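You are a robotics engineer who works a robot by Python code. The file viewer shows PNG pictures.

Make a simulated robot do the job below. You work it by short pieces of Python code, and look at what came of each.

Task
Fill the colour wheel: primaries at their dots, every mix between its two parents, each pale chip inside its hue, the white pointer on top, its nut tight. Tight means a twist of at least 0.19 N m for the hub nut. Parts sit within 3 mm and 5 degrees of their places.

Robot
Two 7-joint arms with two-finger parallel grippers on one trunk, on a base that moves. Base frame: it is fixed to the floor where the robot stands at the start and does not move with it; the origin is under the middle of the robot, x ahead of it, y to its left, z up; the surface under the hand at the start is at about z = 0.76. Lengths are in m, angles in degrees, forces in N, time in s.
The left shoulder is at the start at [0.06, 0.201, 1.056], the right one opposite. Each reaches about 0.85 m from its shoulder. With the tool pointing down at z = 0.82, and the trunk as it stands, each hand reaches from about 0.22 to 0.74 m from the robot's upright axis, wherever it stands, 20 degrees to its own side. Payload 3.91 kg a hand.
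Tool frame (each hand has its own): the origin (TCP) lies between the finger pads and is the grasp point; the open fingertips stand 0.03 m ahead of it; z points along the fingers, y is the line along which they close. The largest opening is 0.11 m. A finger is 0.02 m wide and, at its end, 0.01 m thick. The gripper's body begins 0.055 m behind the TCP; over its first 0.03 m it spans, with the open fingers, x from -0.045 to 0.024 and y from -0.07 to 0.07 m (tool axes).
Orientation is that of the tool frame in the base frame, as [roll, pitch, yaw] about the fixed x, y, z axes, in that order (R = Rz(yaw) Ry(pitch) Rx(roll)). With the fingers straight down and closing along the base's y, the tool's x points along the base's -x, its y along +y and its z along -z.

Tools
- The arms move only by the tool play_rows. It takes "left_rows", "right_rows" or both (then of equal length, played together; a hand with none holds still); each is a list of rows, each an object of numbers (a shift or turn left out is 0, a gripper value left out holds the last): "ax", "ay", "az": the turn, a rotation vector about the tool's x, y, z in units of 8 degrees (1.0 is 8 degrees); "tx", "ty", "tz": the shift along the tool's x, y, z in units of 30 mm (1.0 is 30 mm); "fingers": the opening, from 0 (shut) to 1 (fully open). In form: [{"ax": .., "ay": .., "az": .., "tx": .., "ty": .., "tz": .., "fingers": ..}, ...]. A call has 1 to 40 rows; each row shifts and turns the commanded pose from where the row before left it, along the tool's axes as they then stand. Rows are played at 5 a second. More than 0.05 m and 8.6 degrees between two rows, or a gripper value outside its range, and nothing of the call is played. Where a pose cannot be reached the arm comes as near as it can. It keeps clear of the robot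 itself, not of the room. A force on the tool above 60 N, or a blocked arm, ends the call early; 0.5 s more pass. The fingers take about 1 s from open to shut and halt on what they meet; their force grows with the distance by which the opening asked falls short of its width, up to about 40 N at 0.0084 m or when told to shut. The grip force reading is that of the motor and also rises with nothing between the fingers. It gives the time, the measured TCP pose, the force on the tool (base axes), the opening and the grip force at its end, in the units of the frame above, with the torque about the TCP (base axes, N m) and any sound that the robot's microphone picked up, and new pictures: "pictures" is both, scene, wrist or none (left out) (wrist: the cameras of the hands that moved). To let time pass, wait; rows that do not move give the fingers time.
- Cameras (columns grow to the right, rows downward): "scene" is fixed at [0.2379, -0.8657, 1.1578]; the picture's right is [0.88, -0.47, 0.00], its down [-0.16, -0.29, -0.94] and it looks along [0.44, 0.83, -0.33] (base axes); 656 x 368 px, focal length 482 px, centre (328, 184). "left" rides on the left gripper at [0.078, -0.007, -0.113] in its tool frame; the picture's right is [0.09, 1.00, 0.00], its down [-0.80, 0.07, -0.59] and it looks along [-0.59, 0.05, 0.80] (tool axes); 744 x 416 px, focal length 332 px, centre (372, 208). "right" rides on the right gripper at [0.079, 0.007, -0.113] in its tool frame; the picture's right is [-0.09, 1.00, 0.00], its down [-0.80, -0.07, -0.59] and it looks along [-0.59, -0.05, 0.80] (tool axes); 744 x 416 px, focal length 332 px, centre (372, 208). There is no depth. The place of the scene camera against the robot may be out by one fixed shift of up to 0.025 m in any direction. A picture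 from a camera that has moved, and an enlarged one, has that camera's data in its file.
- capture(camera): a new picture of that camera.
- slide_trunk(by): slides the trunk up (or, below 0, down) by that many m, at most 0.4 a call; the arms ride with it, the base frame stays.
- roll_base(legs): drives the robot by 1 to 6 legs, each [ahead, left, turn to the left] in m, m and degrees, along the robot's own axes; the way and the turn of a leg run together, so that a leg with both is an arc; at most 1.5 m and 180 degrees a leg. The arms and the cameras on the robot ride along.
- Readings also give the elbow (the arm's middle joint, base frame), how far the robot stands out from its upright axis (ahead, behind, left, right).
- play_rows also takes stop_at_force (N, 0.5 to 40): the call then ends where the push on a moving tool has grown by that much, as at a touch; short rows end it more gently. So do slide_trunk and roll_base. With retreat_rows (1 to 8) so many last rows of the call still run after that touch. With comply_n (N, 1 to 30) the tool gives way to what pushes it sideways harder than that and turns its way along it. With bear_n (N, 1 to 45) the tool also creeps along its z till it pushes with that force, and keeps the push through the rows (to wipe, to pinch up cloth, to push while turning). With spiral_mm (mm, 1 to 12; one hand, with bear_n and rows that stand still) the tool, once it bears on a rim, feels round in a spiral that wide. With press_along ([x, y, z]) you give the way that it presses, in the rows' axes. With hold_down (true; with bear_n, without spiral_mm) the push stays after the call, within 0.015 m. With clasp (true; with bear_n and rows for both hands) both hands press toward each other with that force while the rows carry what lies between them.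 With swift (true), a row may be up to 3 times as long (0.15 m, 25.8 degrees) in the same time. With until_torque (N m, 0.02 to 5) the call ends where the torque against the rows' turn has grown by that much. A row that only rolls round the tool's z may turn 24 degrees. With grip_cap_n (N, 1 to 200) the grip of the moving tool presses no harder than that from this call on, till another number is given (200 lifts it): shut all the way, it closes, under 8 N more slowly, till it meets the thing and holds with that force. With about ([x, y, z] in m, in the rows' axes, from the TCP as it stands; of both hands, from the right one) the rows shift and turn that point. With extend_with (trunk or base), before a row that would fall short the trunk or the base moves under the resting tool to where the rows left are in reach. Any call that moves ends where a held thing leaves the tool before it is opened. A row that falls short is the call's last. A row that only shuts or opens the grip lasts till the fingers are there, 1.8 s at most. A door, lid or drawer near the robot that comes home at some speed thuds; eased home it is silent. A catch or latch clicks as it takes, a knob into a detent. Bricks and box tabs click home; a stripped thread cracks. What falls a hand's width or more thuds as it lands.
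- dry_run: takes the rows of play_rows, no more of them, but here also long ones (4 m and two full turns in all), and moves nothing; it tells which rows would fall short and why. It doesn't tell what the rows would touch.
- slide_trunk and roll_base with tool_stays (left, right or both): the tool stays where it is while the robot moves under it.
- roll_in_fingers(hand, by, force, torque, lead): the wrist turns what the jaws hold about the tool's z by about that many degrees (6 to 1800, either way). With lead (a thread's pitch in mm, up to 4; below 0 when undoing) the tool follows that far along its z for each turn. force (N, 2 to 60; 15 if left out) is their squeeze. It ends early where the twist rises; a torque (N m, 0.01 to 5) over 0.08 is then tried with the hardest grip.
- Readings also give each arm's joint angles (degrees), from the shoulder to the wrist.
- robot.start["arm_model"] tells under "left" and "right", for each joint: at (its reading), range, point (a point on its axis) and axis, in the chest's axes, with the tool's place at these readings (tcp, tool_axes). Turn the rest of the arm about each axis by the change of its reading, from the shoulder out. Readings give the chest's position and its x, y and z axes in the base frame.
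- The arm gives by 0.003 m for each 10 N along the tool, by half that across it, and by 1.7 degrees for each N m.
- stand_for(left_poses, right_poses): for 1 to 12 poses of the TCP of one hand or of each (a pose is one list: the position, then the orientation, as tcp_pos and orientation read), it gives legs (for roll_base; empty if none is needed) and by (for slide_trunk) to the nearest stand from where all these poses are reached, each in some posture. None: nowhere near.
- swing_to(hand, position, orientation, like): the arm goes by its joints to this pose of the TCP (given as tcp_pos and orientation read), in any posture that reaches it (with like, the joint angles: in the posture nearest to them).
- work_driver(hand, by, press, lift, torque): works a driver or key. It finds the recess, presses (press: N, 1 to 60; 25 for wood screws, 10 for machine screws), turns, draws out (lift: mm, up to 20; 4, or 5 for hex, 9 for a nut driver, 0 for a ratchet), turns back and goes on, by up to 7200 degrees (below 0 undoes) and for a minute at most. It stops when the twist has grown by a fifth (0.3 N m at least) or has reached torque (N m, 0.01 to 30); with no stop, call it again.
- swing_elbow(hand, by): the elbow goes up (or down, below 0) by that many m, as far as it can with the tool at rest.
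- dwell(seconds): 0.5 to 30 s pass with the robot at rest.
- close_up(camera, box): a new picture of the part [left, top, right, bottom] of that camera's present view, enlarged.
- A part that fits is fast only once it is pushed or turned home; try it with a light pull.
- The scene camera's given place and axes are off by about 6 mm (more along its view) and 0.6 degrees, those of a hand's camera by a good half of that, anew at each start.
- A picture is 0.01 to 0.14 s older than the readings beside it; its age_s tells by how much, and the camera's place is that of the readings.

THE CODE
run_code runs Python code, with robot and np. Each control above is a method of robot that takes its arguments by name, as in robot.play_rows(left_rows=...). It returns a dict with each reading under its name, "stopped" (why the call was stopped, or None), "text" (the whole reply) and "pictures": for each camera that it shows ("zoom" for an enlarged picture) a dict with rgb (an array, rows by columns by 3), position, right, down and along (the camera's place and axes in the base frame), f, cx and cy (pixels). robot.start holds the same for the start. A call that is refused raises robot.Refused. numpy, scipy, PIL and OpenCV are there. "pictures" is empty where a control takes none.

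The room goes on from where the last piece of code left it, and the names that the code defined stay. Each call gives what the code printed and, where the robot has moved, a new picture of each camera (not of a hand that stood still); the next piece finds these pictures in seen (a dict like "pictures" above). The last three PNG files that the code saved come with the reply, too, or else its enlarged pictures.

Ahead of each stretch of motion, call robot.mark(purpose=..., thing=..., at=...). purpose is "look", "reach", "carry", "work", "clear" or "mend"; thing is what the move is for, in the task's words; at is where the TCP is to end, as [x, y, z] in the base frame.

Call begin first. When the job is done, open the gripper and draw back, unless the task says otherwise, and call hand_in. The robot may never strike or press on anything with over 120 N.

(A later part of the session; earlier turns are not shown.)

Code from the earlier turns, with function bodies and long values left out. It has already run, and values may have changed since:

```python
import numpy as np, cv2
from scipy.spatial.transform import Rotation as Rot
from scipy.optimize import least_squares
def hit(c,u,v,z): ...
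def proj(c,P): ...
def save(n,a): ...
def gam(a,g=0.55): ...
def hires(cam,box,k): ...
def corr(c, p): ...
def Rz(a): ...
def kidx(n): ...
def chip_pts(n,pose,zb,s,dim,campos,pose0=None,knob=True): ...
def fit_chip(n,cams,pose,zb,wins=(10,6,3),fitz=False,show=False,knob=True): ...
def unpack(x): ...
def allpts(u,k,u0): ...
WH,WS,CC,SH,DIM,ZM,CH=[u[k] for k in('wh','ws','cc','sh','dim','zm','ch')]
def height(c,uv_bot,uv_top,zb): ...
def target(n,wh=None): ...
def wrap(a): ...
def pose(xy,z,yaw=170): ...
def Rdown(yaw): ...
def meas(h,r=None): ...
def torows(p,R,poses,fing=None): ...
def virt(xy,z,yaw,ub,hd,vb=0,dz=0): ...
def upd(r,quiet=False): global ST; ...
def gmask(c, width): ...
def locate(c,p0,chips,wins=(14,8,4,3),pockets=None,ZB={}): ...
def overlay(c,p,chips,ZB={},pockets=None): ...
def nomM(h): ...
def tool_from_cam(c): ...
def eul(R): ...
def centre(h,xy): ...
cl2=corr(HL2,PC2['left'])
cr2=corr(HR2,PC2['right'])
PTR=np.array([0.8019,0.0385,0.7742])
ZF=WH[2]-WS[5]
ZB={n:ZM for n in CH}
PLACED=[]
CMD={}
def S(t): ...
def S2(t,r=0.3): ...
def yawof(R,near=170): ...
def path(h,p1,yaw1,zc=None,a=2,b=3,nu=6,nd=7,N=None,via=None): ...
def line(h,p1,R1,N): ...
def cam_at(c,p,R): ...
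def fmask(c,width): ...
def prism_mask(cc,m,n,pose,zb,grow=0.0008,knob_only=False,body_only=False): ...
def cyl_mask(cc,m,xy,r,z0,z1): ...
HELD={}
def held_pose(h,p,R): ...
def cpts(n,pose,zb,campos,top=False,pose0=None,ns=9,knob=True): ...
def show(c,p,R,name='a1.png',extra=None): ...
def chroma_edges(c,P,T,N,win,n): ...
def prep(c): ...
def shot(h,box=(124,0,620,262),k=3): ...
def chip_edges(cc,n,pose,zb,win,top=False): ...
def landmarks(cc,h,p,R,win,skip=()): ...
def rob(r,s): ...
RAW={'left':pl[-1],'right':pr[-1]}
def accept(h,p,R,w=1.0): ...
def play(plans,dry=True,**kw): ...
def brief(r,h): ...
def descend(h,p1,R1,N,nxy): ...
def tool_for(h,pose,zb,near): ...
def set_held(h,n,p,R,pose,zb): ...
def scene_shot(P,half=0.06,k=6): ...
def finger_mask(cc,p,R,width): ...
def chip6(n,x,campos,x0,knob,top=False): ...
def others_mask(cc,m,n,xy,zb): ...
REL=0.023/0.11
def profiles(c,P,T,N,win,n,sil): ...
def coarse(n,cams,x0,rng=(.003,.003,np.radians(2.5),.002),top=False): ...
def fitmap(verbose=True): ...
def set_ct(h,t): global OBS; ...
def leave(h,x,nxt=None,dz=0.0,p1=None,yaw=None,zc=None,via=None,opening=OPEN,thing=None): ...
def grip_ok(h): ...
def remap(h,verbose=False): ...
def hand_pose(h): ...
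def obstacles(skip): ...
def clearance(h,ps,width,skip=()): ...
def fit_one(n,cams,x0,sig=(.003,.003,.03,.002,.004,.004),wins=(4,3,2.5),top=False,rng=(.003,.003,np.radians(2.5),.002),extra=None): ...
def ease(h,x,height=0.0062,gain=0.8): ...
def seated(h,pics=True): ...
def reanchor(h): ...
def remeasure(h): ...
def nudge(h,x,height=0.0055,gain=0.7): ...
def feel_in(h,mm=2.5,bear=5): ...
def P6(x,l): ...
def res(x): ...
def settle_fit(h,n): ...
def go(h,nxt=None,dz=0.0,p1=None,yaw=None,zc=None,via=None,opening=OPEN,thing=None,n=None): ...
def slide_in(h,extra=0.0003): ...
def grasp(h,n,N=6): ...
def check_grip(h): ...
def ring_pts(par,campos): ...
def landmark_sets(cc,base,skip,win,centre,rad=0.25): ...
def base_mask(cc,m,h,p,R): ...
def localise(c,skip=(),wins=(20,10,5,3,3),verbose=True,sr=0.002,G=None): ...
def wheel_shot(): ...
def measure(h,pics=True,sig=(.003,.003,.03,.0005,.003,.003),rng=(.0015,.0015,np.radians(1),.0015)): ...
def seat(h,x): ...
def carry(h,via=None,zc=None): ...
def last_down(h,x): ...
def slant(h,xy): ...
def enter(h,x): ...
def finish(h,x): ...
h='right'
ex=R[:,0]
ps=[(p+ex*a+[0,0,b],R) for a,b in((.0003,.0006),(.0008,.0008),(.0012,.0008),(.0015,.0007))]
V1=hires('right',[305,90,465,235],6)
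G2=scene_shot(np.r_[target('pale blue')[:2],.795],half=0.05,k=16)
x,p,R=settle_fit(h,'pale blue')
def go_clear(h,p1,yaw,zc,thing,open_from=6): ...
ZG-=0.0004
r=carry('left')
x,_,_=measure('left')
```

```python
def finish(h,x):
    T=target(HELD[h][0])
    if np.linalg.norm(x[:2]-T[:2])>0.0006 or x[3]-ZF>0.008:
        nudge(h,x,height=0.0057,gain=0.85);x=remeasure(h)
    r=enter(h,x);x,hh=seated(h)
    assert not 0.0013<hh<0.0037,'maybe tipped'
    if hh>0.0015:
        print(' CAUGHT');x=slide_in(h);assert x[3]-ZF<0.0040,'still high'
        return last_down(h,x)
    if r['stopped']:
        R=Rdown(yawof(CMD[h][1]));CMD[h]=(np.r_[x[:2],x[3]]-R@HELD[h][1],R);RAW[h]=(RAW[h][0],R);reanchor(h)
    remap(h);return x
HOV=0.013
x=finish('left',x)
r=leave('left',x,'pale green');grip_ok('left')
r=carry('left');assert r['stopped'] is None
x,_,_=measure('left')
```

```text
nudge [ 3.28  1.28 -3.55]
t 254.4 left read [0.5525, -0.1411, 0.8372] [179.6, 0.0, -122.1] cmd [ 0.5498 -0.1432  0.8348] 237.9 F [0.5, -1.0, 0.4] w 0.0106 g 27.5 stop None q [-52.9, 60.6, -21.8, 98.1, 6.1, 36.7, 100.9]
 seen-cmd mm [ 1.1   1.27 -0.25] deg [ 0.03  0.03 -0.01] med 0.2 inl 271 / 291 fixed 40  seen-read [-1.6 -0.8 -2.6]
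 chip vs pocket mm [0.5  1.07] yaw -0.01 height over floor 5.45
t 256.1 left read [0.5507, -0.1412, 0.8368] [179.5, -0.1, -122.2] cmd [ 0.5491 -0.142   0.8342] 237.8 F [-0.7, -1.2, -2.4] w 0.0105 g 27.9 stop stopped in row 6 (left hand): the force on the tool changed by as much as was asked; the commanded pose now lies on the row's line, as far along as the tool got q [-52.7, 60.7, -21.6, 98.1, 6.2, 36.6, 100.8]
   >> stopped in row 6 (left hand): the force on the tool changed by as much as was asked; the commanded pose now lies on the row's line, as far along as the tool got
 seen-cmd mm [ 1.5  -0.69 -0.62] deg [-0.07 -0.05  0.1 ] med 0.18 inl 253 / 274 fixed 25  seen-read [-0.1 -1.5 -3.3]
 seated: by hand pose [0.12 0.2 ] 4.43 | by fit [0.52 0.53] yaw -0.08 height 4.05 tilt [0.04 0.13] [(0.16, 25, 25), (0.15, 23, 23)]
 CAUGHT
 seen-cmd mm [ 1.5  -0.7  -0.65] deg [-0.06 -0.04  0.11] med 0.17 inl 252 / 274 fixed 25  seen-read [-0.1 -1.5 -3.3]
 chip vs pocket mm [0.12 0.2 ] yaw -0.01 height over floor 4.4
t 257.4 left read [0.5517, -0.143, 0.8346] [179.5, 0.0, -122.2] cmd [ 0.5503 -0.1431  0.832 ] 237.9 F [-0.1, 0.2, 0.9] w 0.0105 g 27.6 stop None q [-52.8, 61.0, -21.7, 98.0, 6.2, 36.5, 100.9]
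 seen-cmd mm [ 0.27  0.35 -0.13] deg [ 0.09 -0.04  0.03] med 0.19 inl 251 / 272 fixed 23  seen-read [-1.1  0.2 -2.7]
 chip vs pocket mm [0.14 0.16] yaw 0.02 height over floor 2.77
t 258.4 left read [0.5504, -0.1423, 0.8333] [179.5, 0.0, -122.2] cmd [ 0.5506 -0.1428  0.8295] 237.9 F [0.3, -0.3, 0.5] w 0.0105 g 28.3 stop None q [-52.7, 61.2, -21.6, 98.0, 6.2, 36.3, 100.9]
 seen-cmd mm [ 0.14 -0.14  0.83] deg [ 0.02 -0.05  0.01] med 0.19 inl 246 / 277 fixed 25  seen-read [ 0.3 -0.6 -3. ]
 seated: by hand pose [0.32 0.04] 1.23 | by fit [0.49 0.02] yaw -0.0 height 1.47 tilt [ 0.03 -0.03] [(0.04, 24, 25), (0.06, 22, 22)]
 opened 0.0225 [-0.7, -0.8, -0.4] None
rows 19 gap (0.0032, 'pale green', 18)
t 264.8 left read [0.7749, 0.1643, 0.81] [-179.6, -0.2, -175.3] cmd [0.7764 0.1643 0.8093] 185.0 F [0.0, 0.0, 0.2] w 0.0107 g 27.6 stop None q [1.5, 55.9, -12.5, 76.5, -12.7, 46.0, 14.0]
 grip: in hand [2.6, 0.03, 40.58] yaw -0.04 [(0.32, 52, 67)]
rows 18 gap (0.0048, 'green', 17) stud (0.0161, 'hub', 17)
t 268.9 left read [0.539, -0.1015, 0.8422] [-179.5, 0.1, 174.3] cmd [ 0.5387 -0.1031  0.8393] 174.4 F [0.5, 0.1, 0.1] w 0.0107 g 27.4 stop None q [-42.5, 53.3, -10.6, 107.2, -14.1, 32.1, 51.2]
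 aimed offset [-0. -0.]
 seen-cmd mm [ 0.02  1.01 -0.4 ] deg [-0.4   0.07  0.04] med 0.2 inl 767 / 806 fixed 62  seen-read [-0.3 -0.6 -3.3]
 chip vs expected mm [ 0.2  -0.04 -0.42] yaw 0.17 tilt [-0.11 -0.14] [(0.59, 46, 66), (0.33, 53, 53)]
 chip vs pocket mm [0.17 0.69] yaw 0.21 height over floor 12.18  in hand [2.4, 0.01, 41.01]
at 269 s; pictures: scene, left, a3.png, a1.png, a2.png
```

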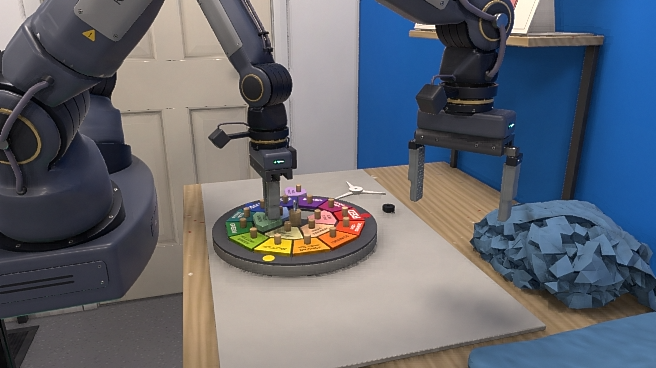

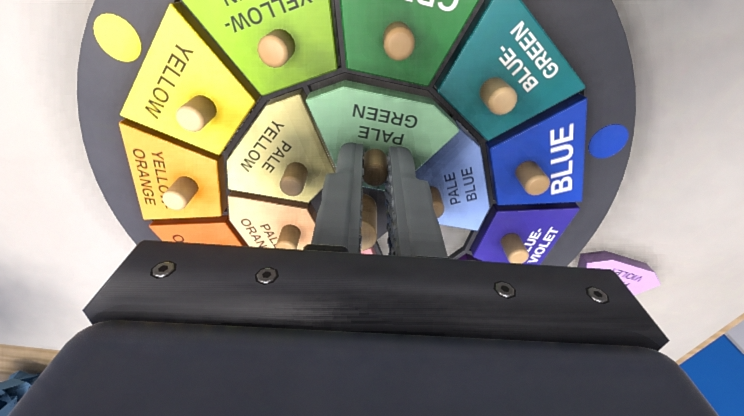

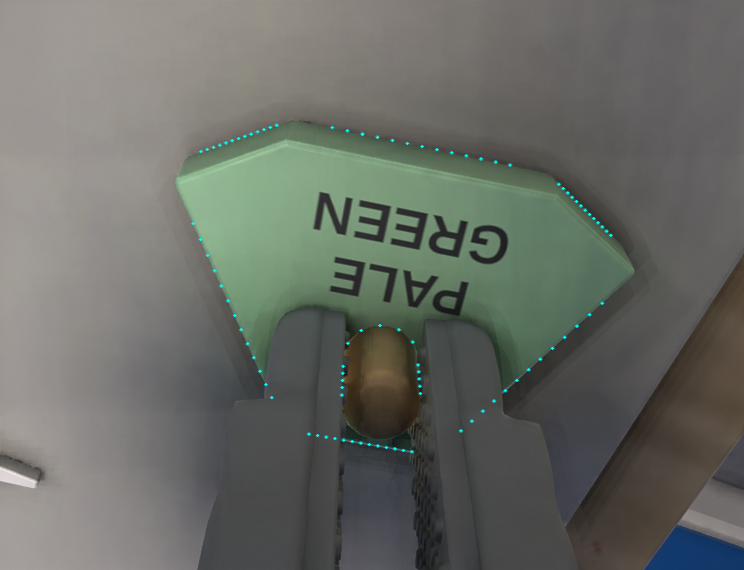

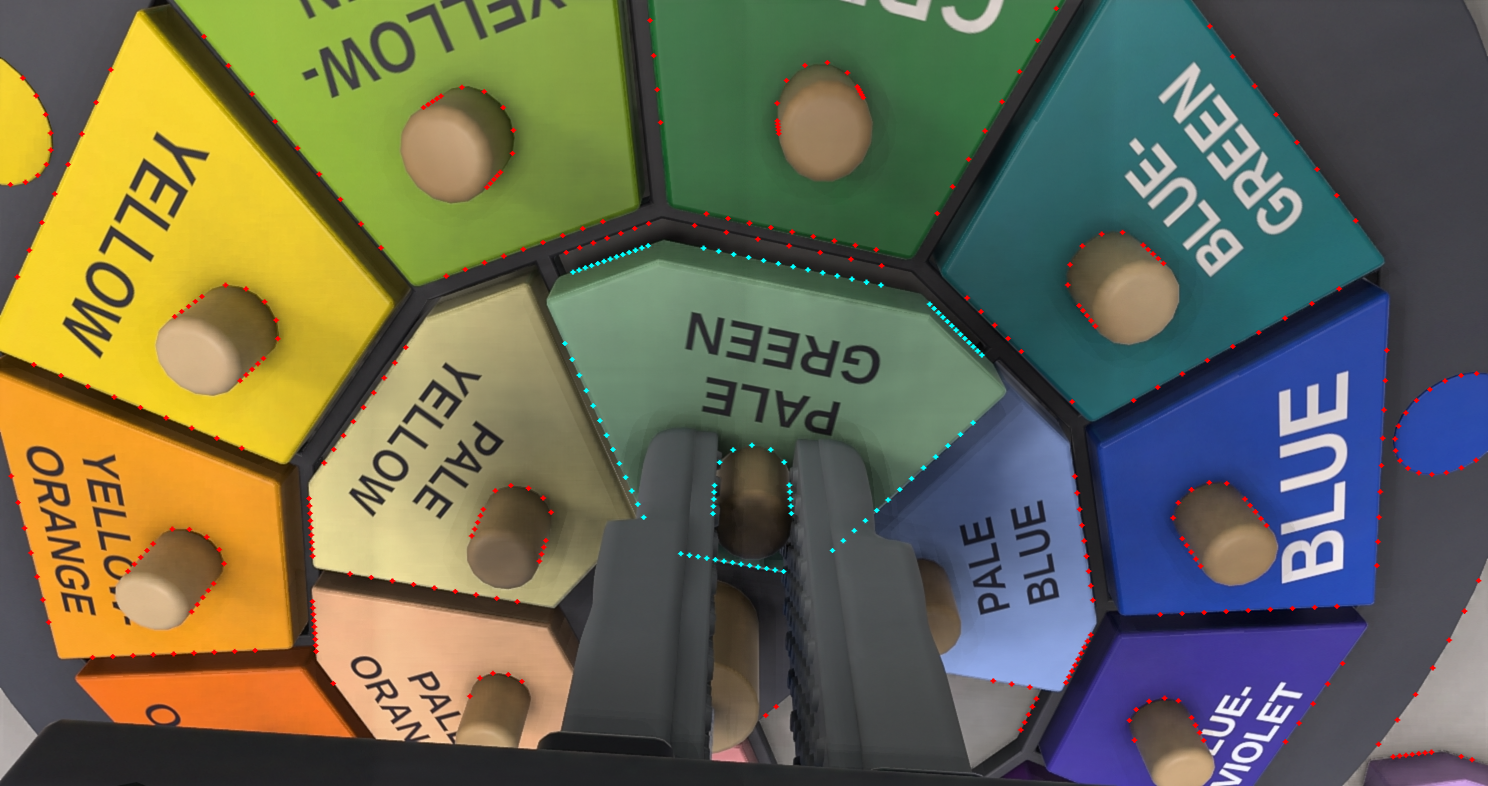

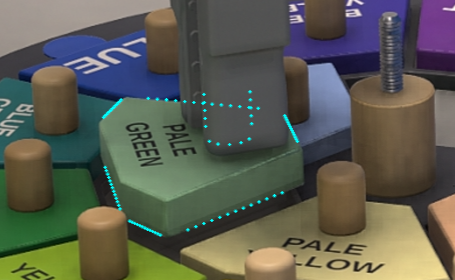

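```python
x=finish('left',x);ZG+=0.001
r=leave('left',x,'pale violet');grip_ok('left')
r=carry('left');assert r['stopped'] is None
x,_,_=measure('left')
```

```text
nudge [-0.14 -0.59 -6.48]
t 269.9 left read [0.5393, -0.1017, 0.836] [-179.6, 0.1, 174.3] cmd [ 0.5385 -0.1027  0.8324] 174.2 F [0.2, -0.2, -0.2] w 0.0107 g 27.7 stop None q [-42.4, 54.3, -10.7, 107.1, -14.1, 31.2, 51.3]
 seen-cmd mm [ 0.13  0.41 -0.3 ] deg [-0.02 -0.02  0.19] med 0.2 inl 288 / 300 fixed 24  seen-read [-0.6 -0.5 -3.9]
 chip vs pocket mm [0.17 0.49] yaw 0.19 height over floor 5.4
t 271.3 left read [0.5384, -0.1025, 0.8296] [-179.7, -0.1, 173.8] cmd [ 0.5385 -0.1027  0.827 ] 174.2 F [-0.7, -0.4, 0.7] w 0.0107 g 27.9 stop None q [-42.2, 55.2, -10.6, 106.8, -14.3, 30.7, 51.0]
 seen-cmd mm [ 0.17 -0.5  -0.12] deg [ 0.02 -0.01 -0.32] med 0.22 inl 259 / 278 fixed 14  seen-read [ 0.3 -0.7 -2.7]
 seated: by hand pose [ 0.2  -0.42] 0.18 | by fit [ 0.3  -0.41] yaw -0.29 height 0.42 tilt [-0.04 -0.1 ] [(0.17, 26, 27), (0.02, 16, 16)]
 remap [ 0.62 -0.84  0.63]
 opened 0.0228 [-0.8, 0.2, -0.2] None
rows 14 gap (0.0022, 'pale blue', 0)
t 276.5 left read [0.6725, 0.0807, 0.8121] [-179.7, -0.2, -160.0] cmd [0.6745 0.0814 0.8103] 200.0 F [-0.6, 0.6, -0.1] w 0.0106 g 28.8 stop None q [-15.4, 51.0, -18.4, 99.8, -10.1, 32.1, 41.0]
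 grip: in hand [-0.25, -0.01, 41.35] yaw 0.39 [(0.39, 49, 55)]
rows 25 gap (0.0046, 'violet', 24) stud (0.0146, 'hub', 23)
t 281.8 left read [0.6075, -0.0788, 0.8414] [-179.9, 0.2, 87.4] cmd [ 0.6078 -0.0797  0.84  ] 87.4 F [0.0, 0.2, 0.5] w 0.0107 g 29.7 stop None q [-20.1, 54.2, 7.8, 98.6, -37.3, 42.7, -27.5]
 aimed offset [-0. -0.]
 seen-cmd mm [-0.58 -0.61 -1.52] deg [-0.08 -0.01  0.12] med 0.2 inl 775 / 823 fixed 43  seen-read [-0.3 -1.5 -2.9]
 chip vs expected mm [-0.01  0.08 -0.62] yaw 0.18 tilt [-0.07  0.25] [(0.5, 51, 56), (0.38, 32, 32)]
 chip vs pocket mm [-0.59 -0.59] yaw 0.3 height over floor 10.87  in hand [-0.17, -0.03, 41.96]
at 282 s; pictures: scene, left, a3.png, a1.png, a2.png
```

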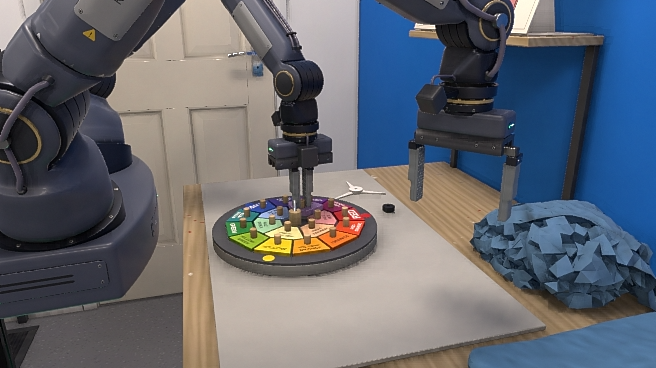

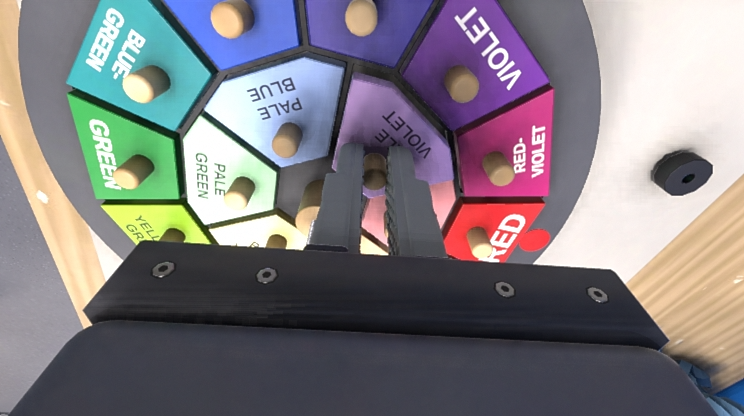

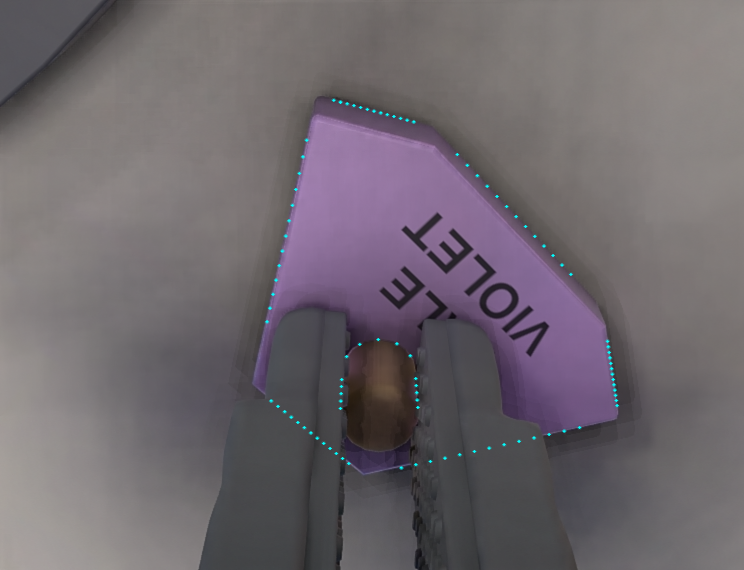

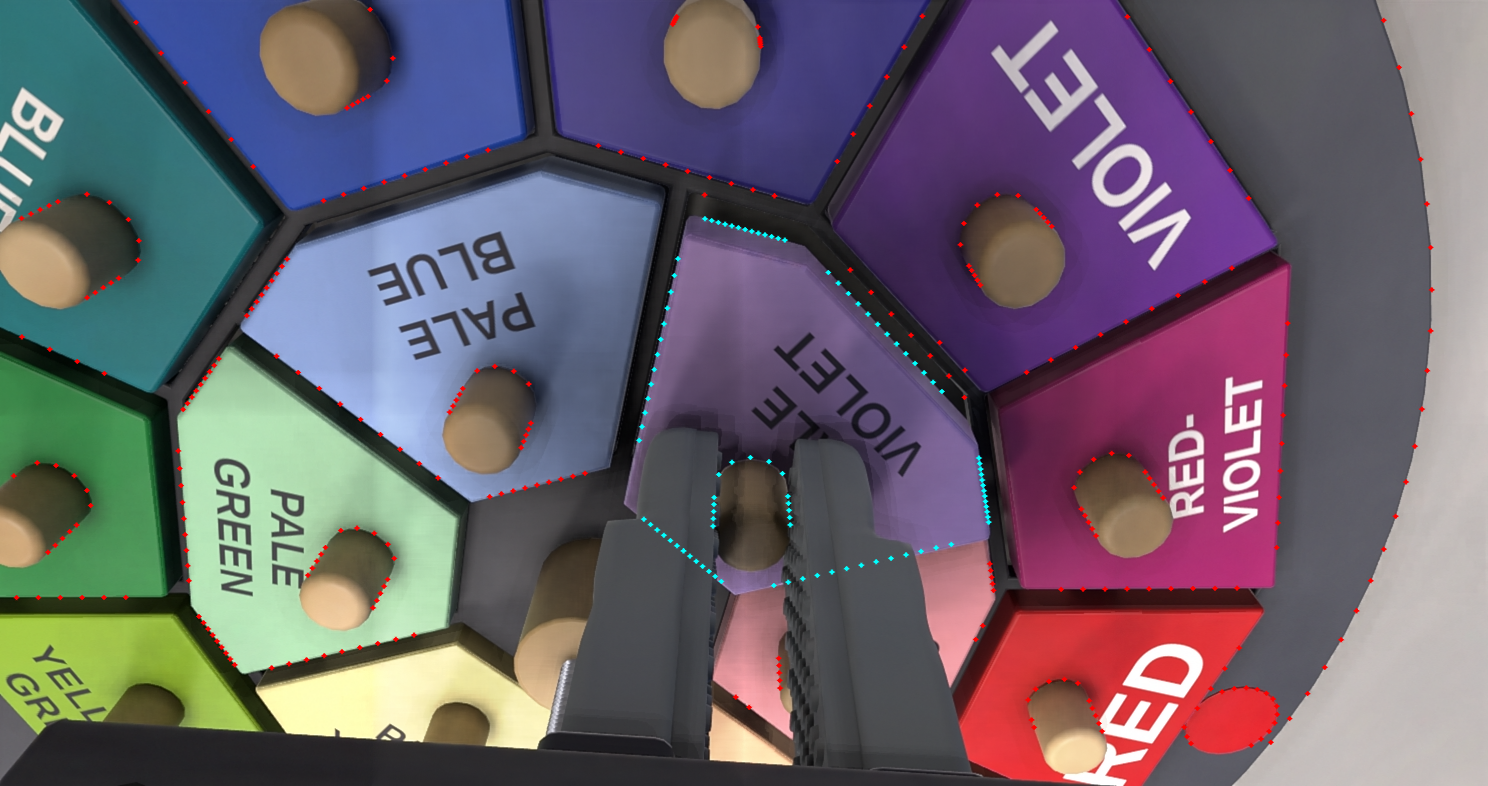

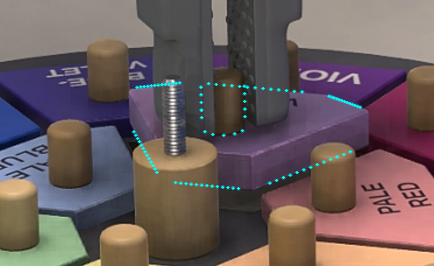

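```python
x=finish('left',x)
r=leave('left',x,p1=np.r_[PTR[:2],0.830],yaw=138,opening=0.044/0.11,thing='white pointer')
fitmap();
```

```text
nudge [ 0.5   0.5  -5.17]
t 282.5 left read [0.6079, -0.0792, 0.8367] [-179.9, 0.1, 87.0] cmd [ 0.6077 -0.0798  0.8334] 87.2 F [-0.5, -0.1, -0.3] w 0.0107 g 29.7 stop None q [-20.0, 54.8, 7.6, 98.5, -37.5, 42.2, -27.6]
 seen-cmd mm [-0.32 -0.44  0.92] deg [-0.01 -0.    0.02] med 0.27 inl 271 / 307 fixed 31  seen-read [-0.5 -1.  -2.4]
 chip vs pocket mm [-0.41 -0.53] yaw 0.02 height over floor 6.62
t 284.2 left read [0.6077, -0.0766, 0.8341] [-179.9, 0.2, 86.8] cmd [ 0.6072 -0.0776  0.8317] 87.1 F [-0.8, 0.0, -1.2] w 0.0105 g 28.5 stop stopped in row 6 (left hand): the force on the tool changed by as much as was asked; the commanded pose now lies on the row's line, as far along as the tool got q [-19.8, 55.0, 7.5, 98.7, -37.7, 41.8, -27.8]
   >> stopped in row 6 (left hand): the force on the tool changed by as much as was asked; the commanded pose now lies on the row's line, as far along as the tool got
 seen-cmd mm [ 0.55 -1.3  -0.01] deg [-0.02  0.04  0.04] med 0.31 inl 268 / 310 fixed 29  seen-read [ 0.  -2.3 -2.4]
 seated: by hand pose [-0.1   0.68] 4.01 | by fit [0.2  0.34] yaw -0.21 height 3.79 tilt [-0.05  0.14] [(0.27, 19, 20), (0.16, 16, 16)]
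 CAUGHT
 seen-cmd mm [ 0.59 -1.28 -0.05] deg [-0.03  0.05  0.02] med 0.31 inl 270 / 309 fixed 29  seen-read [ 0.1 -2.3 -2.5]
 chip vs pocket mm [-0.06  0.69] yaw -0.16 height over floor 3.97
t 285.3 left read [0.6082, -0.0779, 0.8344] [-179.8, 0.0, 87.1] cmd [ 0.6079 -0.0799  0.8301] 87.1 F [0.1, 1.9, -0.2] w 0.0105 g 28.6 stop None q [-20.1, 55.3, 7.3, 98.3, -37.7, 42.0, -27.5]
 seen-cmd mm [-0.01 -0.    0.17] deg [0.14 0.02 0.11] med 0.31 inl 264 / 304 fixed 29  seen-read [-0.3 -2.  -4.1]
 chip vs pocket mm [-0.  -0.2] yaw -0.05 height over floor 2.64
t 286.2 left read [0.6081, -0.0784, 0.831] [-179.7, 0.1, 87.0] cmd [ 0.6079 -0.0799  0.8281] 87.2 F [-1.3, 1.4, 2.0] w 0.0106 g 28.9 stop None q [-20.1, 55.7, 7.2, 98.2, -37.8, 41.8, -27.5]
 seen-cmd mm [ 0.21 -0.07 -0.15] deg [ 0.04  0.03 -0.06] med 0.29 inl 262 / 298 fixed 28  seen-read [-0.  -1.6 -3.1]
 seated: by hand pose [ 0.18 -0.25] 0.25 | by fit [ 0.38 -0.36] yaw -0.03 height 0.37 tilt [0.03 0.2 ] [(0.19, 19, 20), (0.17, 18, 18)]
 opened 0.0236 [0.2, -0.5, 0.0] None
rows 14 gap (0.0025, 'pale violet', 0)
t 290.5 left read [0.8018, 0.0375, 0.8323] [-179.8, 0.4, 137.5] cmd [0.8019 0.0385 0.83  ] 138.0 F [-0.2, 0.0, 0.3] w 0.0441 g 0.0 stop None q [-4.8, 62.8, -0.7, 64.6, -23.1, 56.0, -15.6]
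scale 1.013 yaw -0.15 tool offs [-0.19  0.55 -0.08 -0.6 ]
[('r', 0.5, 0.7, 0.1), ('l', -0.5, -0.0, -0.2), ('l', 0.2, 0.2, -0.0), ('r', -0.9, -0.0, 0.2), ('l', 1.8, -0.2, 1.9), ('r', -1.1, 0.4, 0.6), ('r', 0.2, 0.5, -0.4), ('r', 2.4, -0.3, 0.6), ('l', 0.6, 0.8, 0.4), ('l', -0.2, -0.8, -0.3), ('l', 0.6, -0.6, -0.5), ('l', 0.8, 1.4, -0.6), ('r', 0.2, 0.7, 0.1), ('r', -0.8, -0.6, -0.9), ('r', 0.2, 1.4, -0.3), ('r', 0.8, -1.2, 0.6), ('r', -1.5, -1.5, 0.6), ('r', 1.1, 0.0, -1.4), ('r', -1.0, -0.1, 0.2), ('l', -1.5, -1.7, 0.9), ('l', -0.6, 0.6, -0.2), ('l', -1.1, 0.3, -1.4)]
at 291 s; pictures: scene, left, s_pale_violet.png
```

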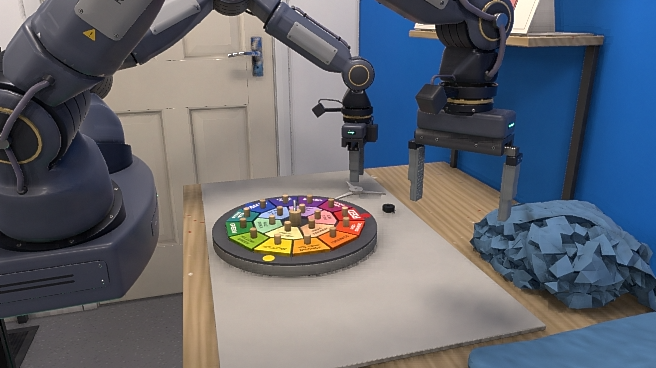

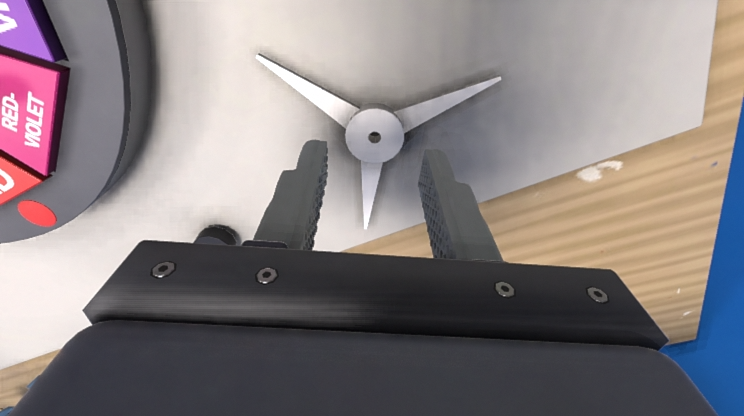

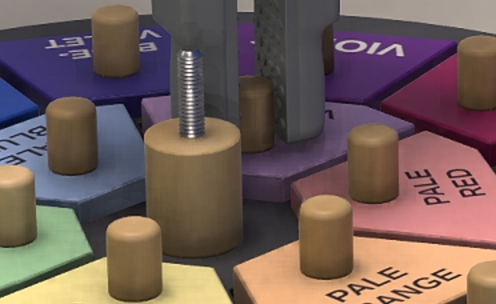

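```python
def survey():
    G=hires('scene',[208,186,382,280],6);prep(G);G=corr(G,CC['scene'])
    for n in PLACED:
        m=np.zeros(G['rgb'].shape[:2],np.uint8);others_mask(G,m,n,CH[n][:2],ZF+.002);G['mask']=m
        x,qual,pts=fit_one(n,[G],np.r_[CH[n],ZF,0,0],(.0004,.0004,.01,.002,.02,.02),top=True,rng=(.0003,.0003,np.radians(.5),.004));T=target(n)
        print(n,((x[:2]-T[:2])*1e3).round(1),'yaw',wrap(np.degrees(x[2]-T[2])).round(1),'h',round((x[3]-ZF)*1e3,1),'tilt',np.degrees(x[4:]).round(1),qual)
    return G
G=survey();save('a1.png',G['rgb'])
h='left';c=shot(h,(0,0,560,262),3);p,R=localise(c);cP=c
V1=hires('left',[250,40,510,240],5);save('a2.png',V1['rgb'])
G2=scene_shot(np.r_[PTR[:2],.785],half=0.085,k=14);save('a3.png',G2['rgb'])
```

```text
yellow [ 0.5 -0.2] yaw -0.0 h -0.0 tilt [-0.3  0.1] [(0.14, 36, 36)]
red [ 0.1 -0.1] yaw 0.3 h -0.2 tilt [0.2 0.2] [(0.14, 34, 34)]
blue [ 0.7 -0.4] yaw -0.2 h -0.1 tilt [-0.3 -0. ] [(0.05, 36, 37)]
orange [0.3 0.3] yaw -0.4 h -0.0 tilt [-0.3  0.1] [(0.13, 39, 39)]
green [ 0.7 -0.3] yaw -0.3 h -0.2 tilt [-0.3 -0.1] [(0.08, 33, 33)]
violet [-0.4 -0.7] yaw 0.1 h -0.1 tilt [-0.1  0.3] [(0.1, 38, 38)]
red-orange [-0.1 -0.5] yaw -0.1 h -0.0 tilt [-0.2  0.1] [(0.06, 35, 35)]
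blue-green [0.4 0. ] yaw 0.3 h -0.1 tilt [-0.  -0.1] [(0.23, 36, 38)]
yellow-orange [-0.2 -0.3] yaw -0.2 h 0.0 tilt [-0.4  0.3] [(0.18, 49, 49)]
yellow-green [ 0.4 -0.3] yaw -0.5 h -0.1 tilt [-0.3  0.1] [(0.1, 40, 40)]
blue-violet [ 0.6 -0.1] yaw -0.3 h -0.1 tilt [-0.4 -0.1] [(0.18, 19, 22)]
red-violet [0.1 0.4] yaw 0.1 h -0.1 tilt [-0.1  0.2] [(0.07, 38, 38)]
pale red [-0.1  0.9] yaw -0.3 h -0.3 tilt [-0.   0.2] [(0.08, 47, 48)]
pale orange [ 0.4 -0.3] yaw 0.3 h -0.0 tilt [-0.3  0.2] [(0.08, 39, 39)]
pale blue [ 0.  -0.5] yaw -0.1 h -0.0 tilt [-0.4 -0. ] [(0.08, 53, 54)]
pale yellow [0.4 0.1] yaw -0.1 h -0.0 tilt [-0.1 -0. ] [(0.09, 48, 48)]
pale green [ 0.6 -0.1] yaw 0.1 h -0.1 tilt [-0.2 -0.1] [(0.1, 50, 50)]
pale violet [ 0.2 -0.3] yaw -0.1 h -0.2 tilt [-0.3  0.1] [(0.05, 39, 40)]
 seen-cmd mm [ 0.32 -0.5   1.27] deg [-0.09  0.   -0.08] med 0.14 inl 43 / 43 fixed 32  seen-read [ 0.4  0.5 -1. ]
at 291 s; pictures: a1.png, a2.png, a3.png
```

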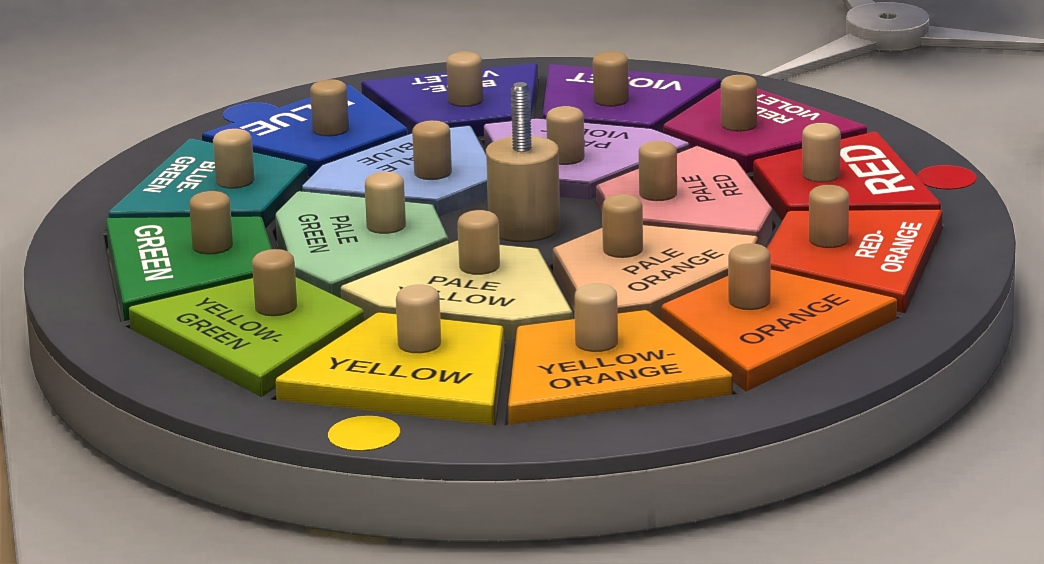

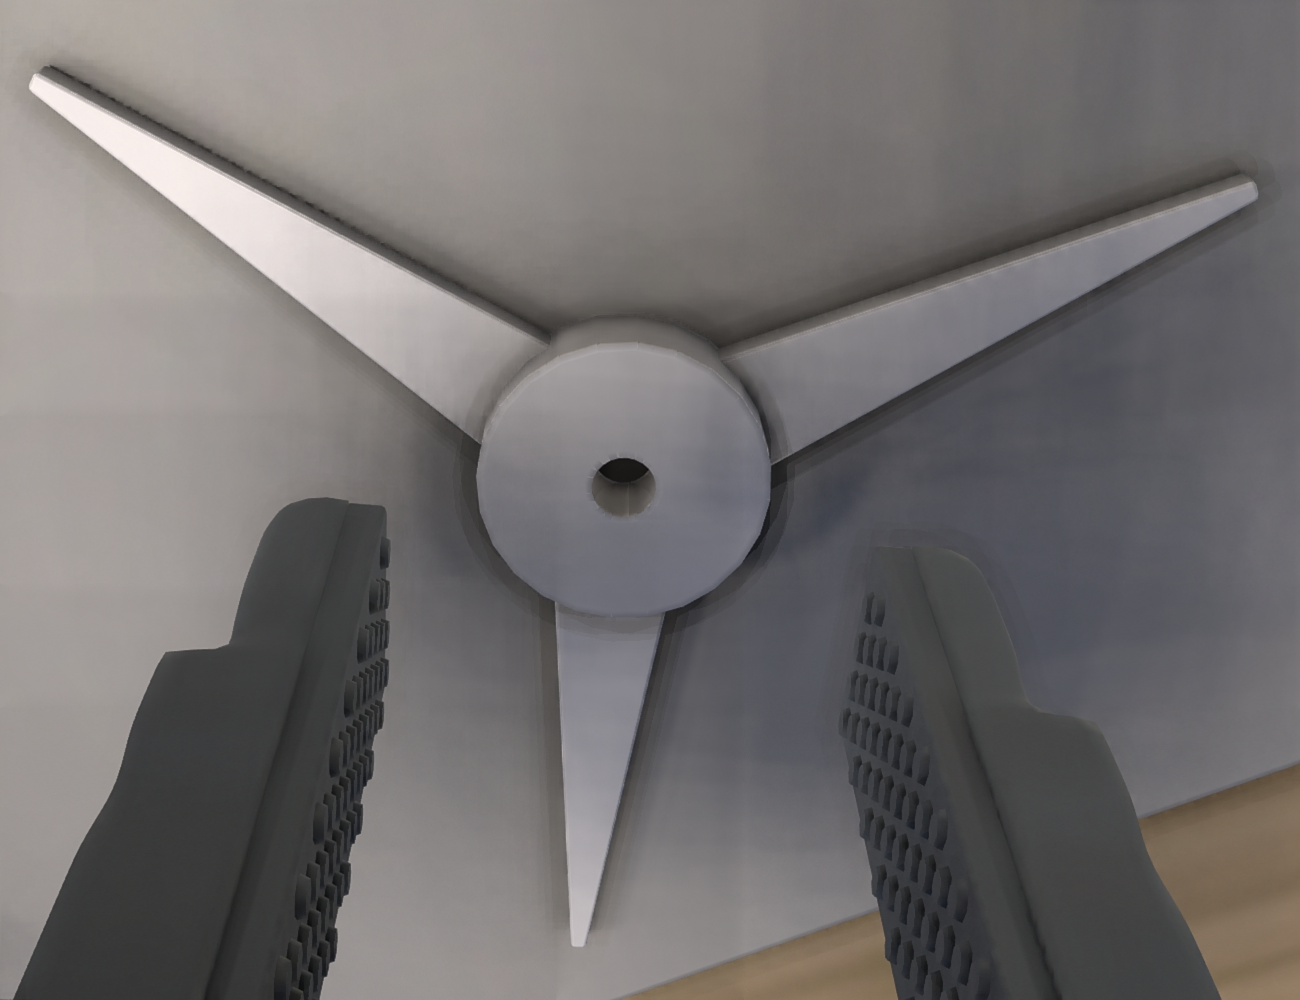

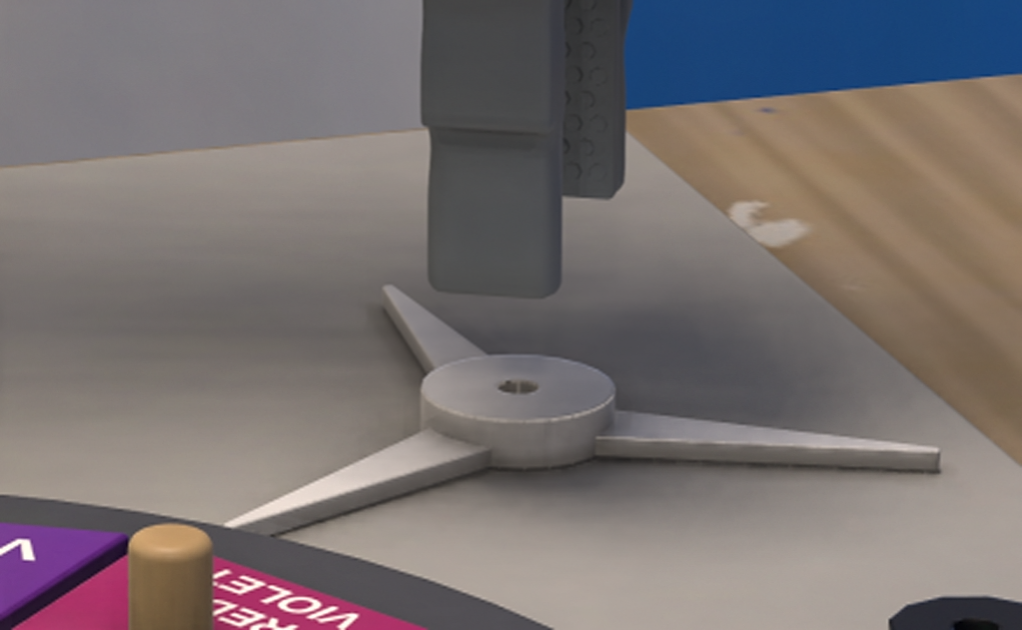

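```python
p0,R0=CMD[h];PH,PA=0.0086,0.0034
def tips(z): return [np.array([z[4]+z[7]*np.cos(z[6]+a),z[5]+z[7]*np.sin(z[6]+a),ZM+PA]) for a in np.radians([0,120,240])]
def res(z):
    pp=p0+z[:3];RR=Rz(z[3])@R;cv=cam_at(V1,pp,RR);C=np.array([z[4],z[5],ZM+z[8]]);t=tips(z)
    o=[(proj(cv,C)-[623.5,486.5])/1.0,(proj(cv,t[0])-[578,947])/2,(proj(cv,t[1])-[1256,189])/2,(proj(cv,t[2])-[33,81])/2,
       (proj(G2,C)-[518,386.5])/1.0,(proj(G2,t[0])-[939,452])/2,(proj(G2,t[1])-[388,286])/2,
       (proj(cl2,C)-[1230/.8,618/.8])/.7,(proj(cr2,C)-[1311/.8,620.5/.8])/.7,
       (proj(cl2,t[0])-[1137/.8,707/.8])/1.5,(proj(cl2,t[1])-[1382/.8,629.5/.8])/1.5,(proj(cl2,t[2])-[1171/.8,479/.8])/1.5,
       (proj(G2,pp+RR@[-.0097,.0235,.03])-[614,199])/[5,2],z[:3]/.003]
    return np.concatenate(o)
s=least_squares(res,[0,0,0,0,PTR[0],PTR[1],np.radians(-42),.0705,PH],x_scale=1e-3);z=s.x;print(z.round(4),np.degrees(z[[3,6]]),s.fun.round(1))
pp=p0+z[:3];RR=Rz(z[3])@R;print('seen-read',(pp-meas(h)[0])*1e3)
cv=cam_at(V1,pp,RR);print('disc dia',np.linalg.norm(hit(cv,478,478,ZM+z[8])-hit(cv,770,484,ZM+z[8])),'hole',np.linalg.norm(hit(cv,592,486,ZM+z[8])-hit(cv,655.5,487,ZM+z[8])))
ZP=z.copy()
```

```text
[ 1.500e-03 -1.500e-03  7.000e-04 -7.100e-03  8.019e-01  3.850e-02
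 -7.396e-01  7.070e-02  8.900e-03] [ -0.40676787 -42.37781933] [ 0.4  0.5  0.1 -0.  -0.8 -0.3  0.1 -0.6 -0.4  0.8 -0.1  0.1 -0.3  0.6
  0.3  0.6  0.3  0.1 -0.7  0.5  0.4  0.7 -0.5 -0.   0.3  0.2  0.5 -0.5
  0.2]
seen-read [ 1.5564554  -0.50180002 -1.55918561]
disc dia 0.03199890345888157 hole 0.006972468895249966
at 291 s; pictures: none, as the robot has not moved
```

```python
CMD[h]=(pp,Rz(z[3])@R0);PTR=np.array([z[4],z[5],ZM+z[8]]);PH=z[8];PYAW=z[6]
p1=np.r_[PTR[:2],0.7991];robot.mark(purpose='reach',thing='white pointer',at=[float(v) for v in p1])
ps=descend(h,p1,Rdown(180+np.degrees(PYAW)),7,3)
r=play({h:(ps+[ps[-1]],[None]*7+[0])},grip_cap_n=25,stop_at_force=6)
V1=hires('left',[230,50,530,255],5);save('a2.png',gam(V1['rgb'],.8))
G2=scene_shot(np.r_[PTR[:2],.785],half=0.085,k=14);save('a3.png',gam(G2['rgb'],.8))
```

```text
t 293.6 left read [0.7996, 0.039, 0.8017] [-179.9, 0.1, 138.0] cmd [0.8019 0.0385 0.7991] 137.6 F [0.0, -0.7, 2.2] w 0.0298 g 22.5 stop None q [-4.1, 66.1, -1.4, 64.1, -23.4, 53.3, -15.0]
at 294 s; pictures: scene, left, a2.png, a3.png
```

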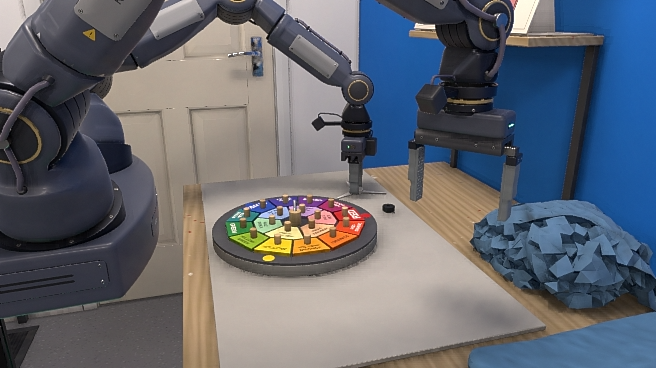

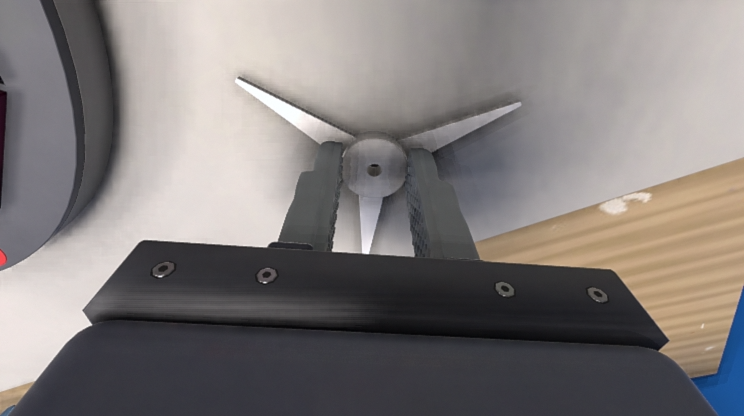

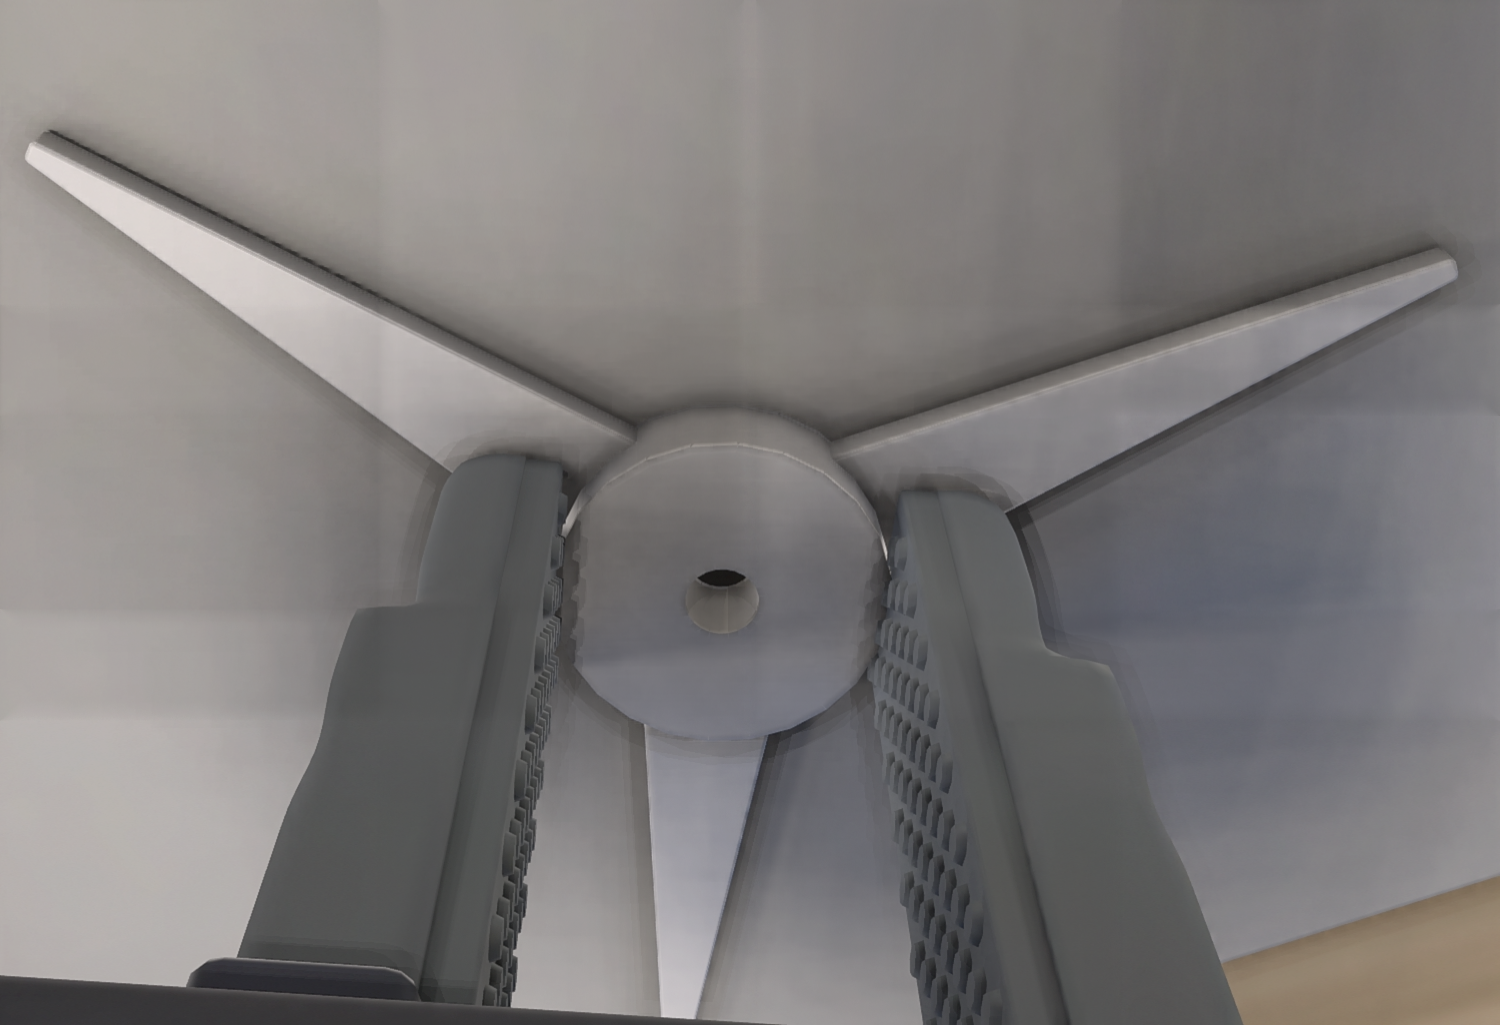

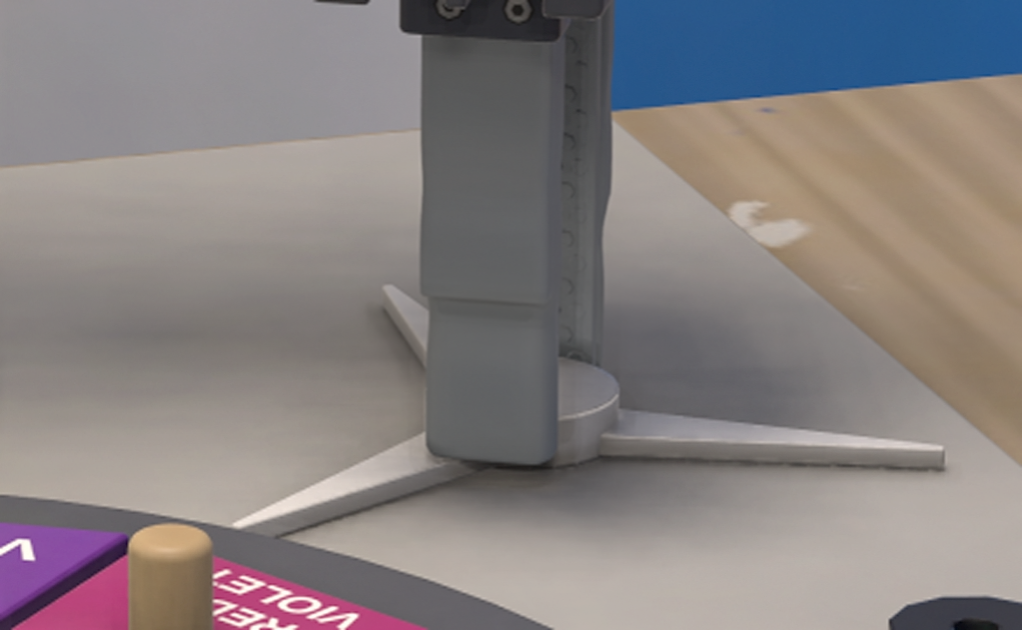

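```python
def inhand_ptr(V,hole,t1,t2,z0):
    cv=cam_at(V,np.zeros(3),np.eye(3))
    def res(z):   # tool frame: centre of the top face, yaw of the arms, tilt
        Rt=Rot.from_rotvec([z[4],z[5],0]).as_matrix();C=z[:3]
        T=[C+Rt@np.array([ZP[7]*np.cos(z[3]+a),ZP[7]*np.sin(z[3]+a),PH-PA]) for a in np.radians([-60,60])]
        return np.r_[proj(cv,C)-hole,(proj(cv,T[0])-t1)/1.5,(proj(cv,T[1])-t2)/1.5,z[4]/.004,z[5]/.004,(z[2]-z0)/.001]
    s=least_squares(res,[0,0,z0,0,0,0],x_scale=1e-3);print('top centre in tool',(s.x[:3]*1e3).round(2),'yaw',np.degrees(s.x[3:]).round(2),s.fun.round(1));return s.x
zi=inhand_ptr(V1,[722,601],[29,151],[1456,267],0.7991-PTR[2])
OP=zi[:3]+[0,0,PH]      # bottom of the hole in the tool frame
ZST=0.8376;ZHUB=0.8166
yaw1=180+np.degrees(WH[3])+120+np.degrees(zi[3]);print(yaw1)
R1=Rdown(yaw1);p1=np.r_[WH[:2],ZST+0.0055]-R1@OP
ps=path(h,p1,yaw1,0.90,b=3)
print([ (q[0]+q[1]@OP).round(3).tolist() for q in ps])
robot.mark(purpose='carry',thing='white pointer',at=[float(v) for v in np.r_[WH[:2],ZHUB]-R1@OP])
r=play({h:(ps,None)})
V1=hires('left',[230,50,530,255],5);save('a2.png',gam(V1['rgb'],.8))
G2=scene_shot(np.r_[WH[:2],.838],half=0.06,k=12);save('a3.png',gam(G2['rgb'],.8))
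```

```text
top centre in tool [-0.52  0.09 25.05] yaw [-0.32 -0.07  0.06] [ 0.3  0.5 -0.  -0.4 -0.4 -0.3 -0.3  0.3  0.2]
167.35737395212436
[[0.802, 0.038, 0.773], [0.802, 0.038, 0.791], [0.799, 0.036, 0.816], [0.783, 0.026, 0.84], [0.754, 0.006, 0.859], [0.722, -0.015, 0.866], [0.69, -0.037, 0.866], [0.658, -0.058, 0.866], [0.627, -0.08, 0.865], [0.597, -0.099, 0.861], [0.581, -0.11, 0.857], [0.579, -0.112, 0.852], [0.579, -0.112, 0.848], [0.579, -0.112, 0.844], [0.579, -0.112, 0.843]]
t 297.0 left read [0.5777, -0.1121, 0.8781] [-180.0, 0.2, 167.4] cmd [ 0.578  -0.112   0.8771] 167.4 F [-0.8, -0.3, 0.2] w 0.0298 g 22.3 stop None q [-39.2, 51.0, -8.1, 98.9, -15.6, 42.4, 42.4]
at 297 s; pictures: scene, left, a2.png, a3.png
```

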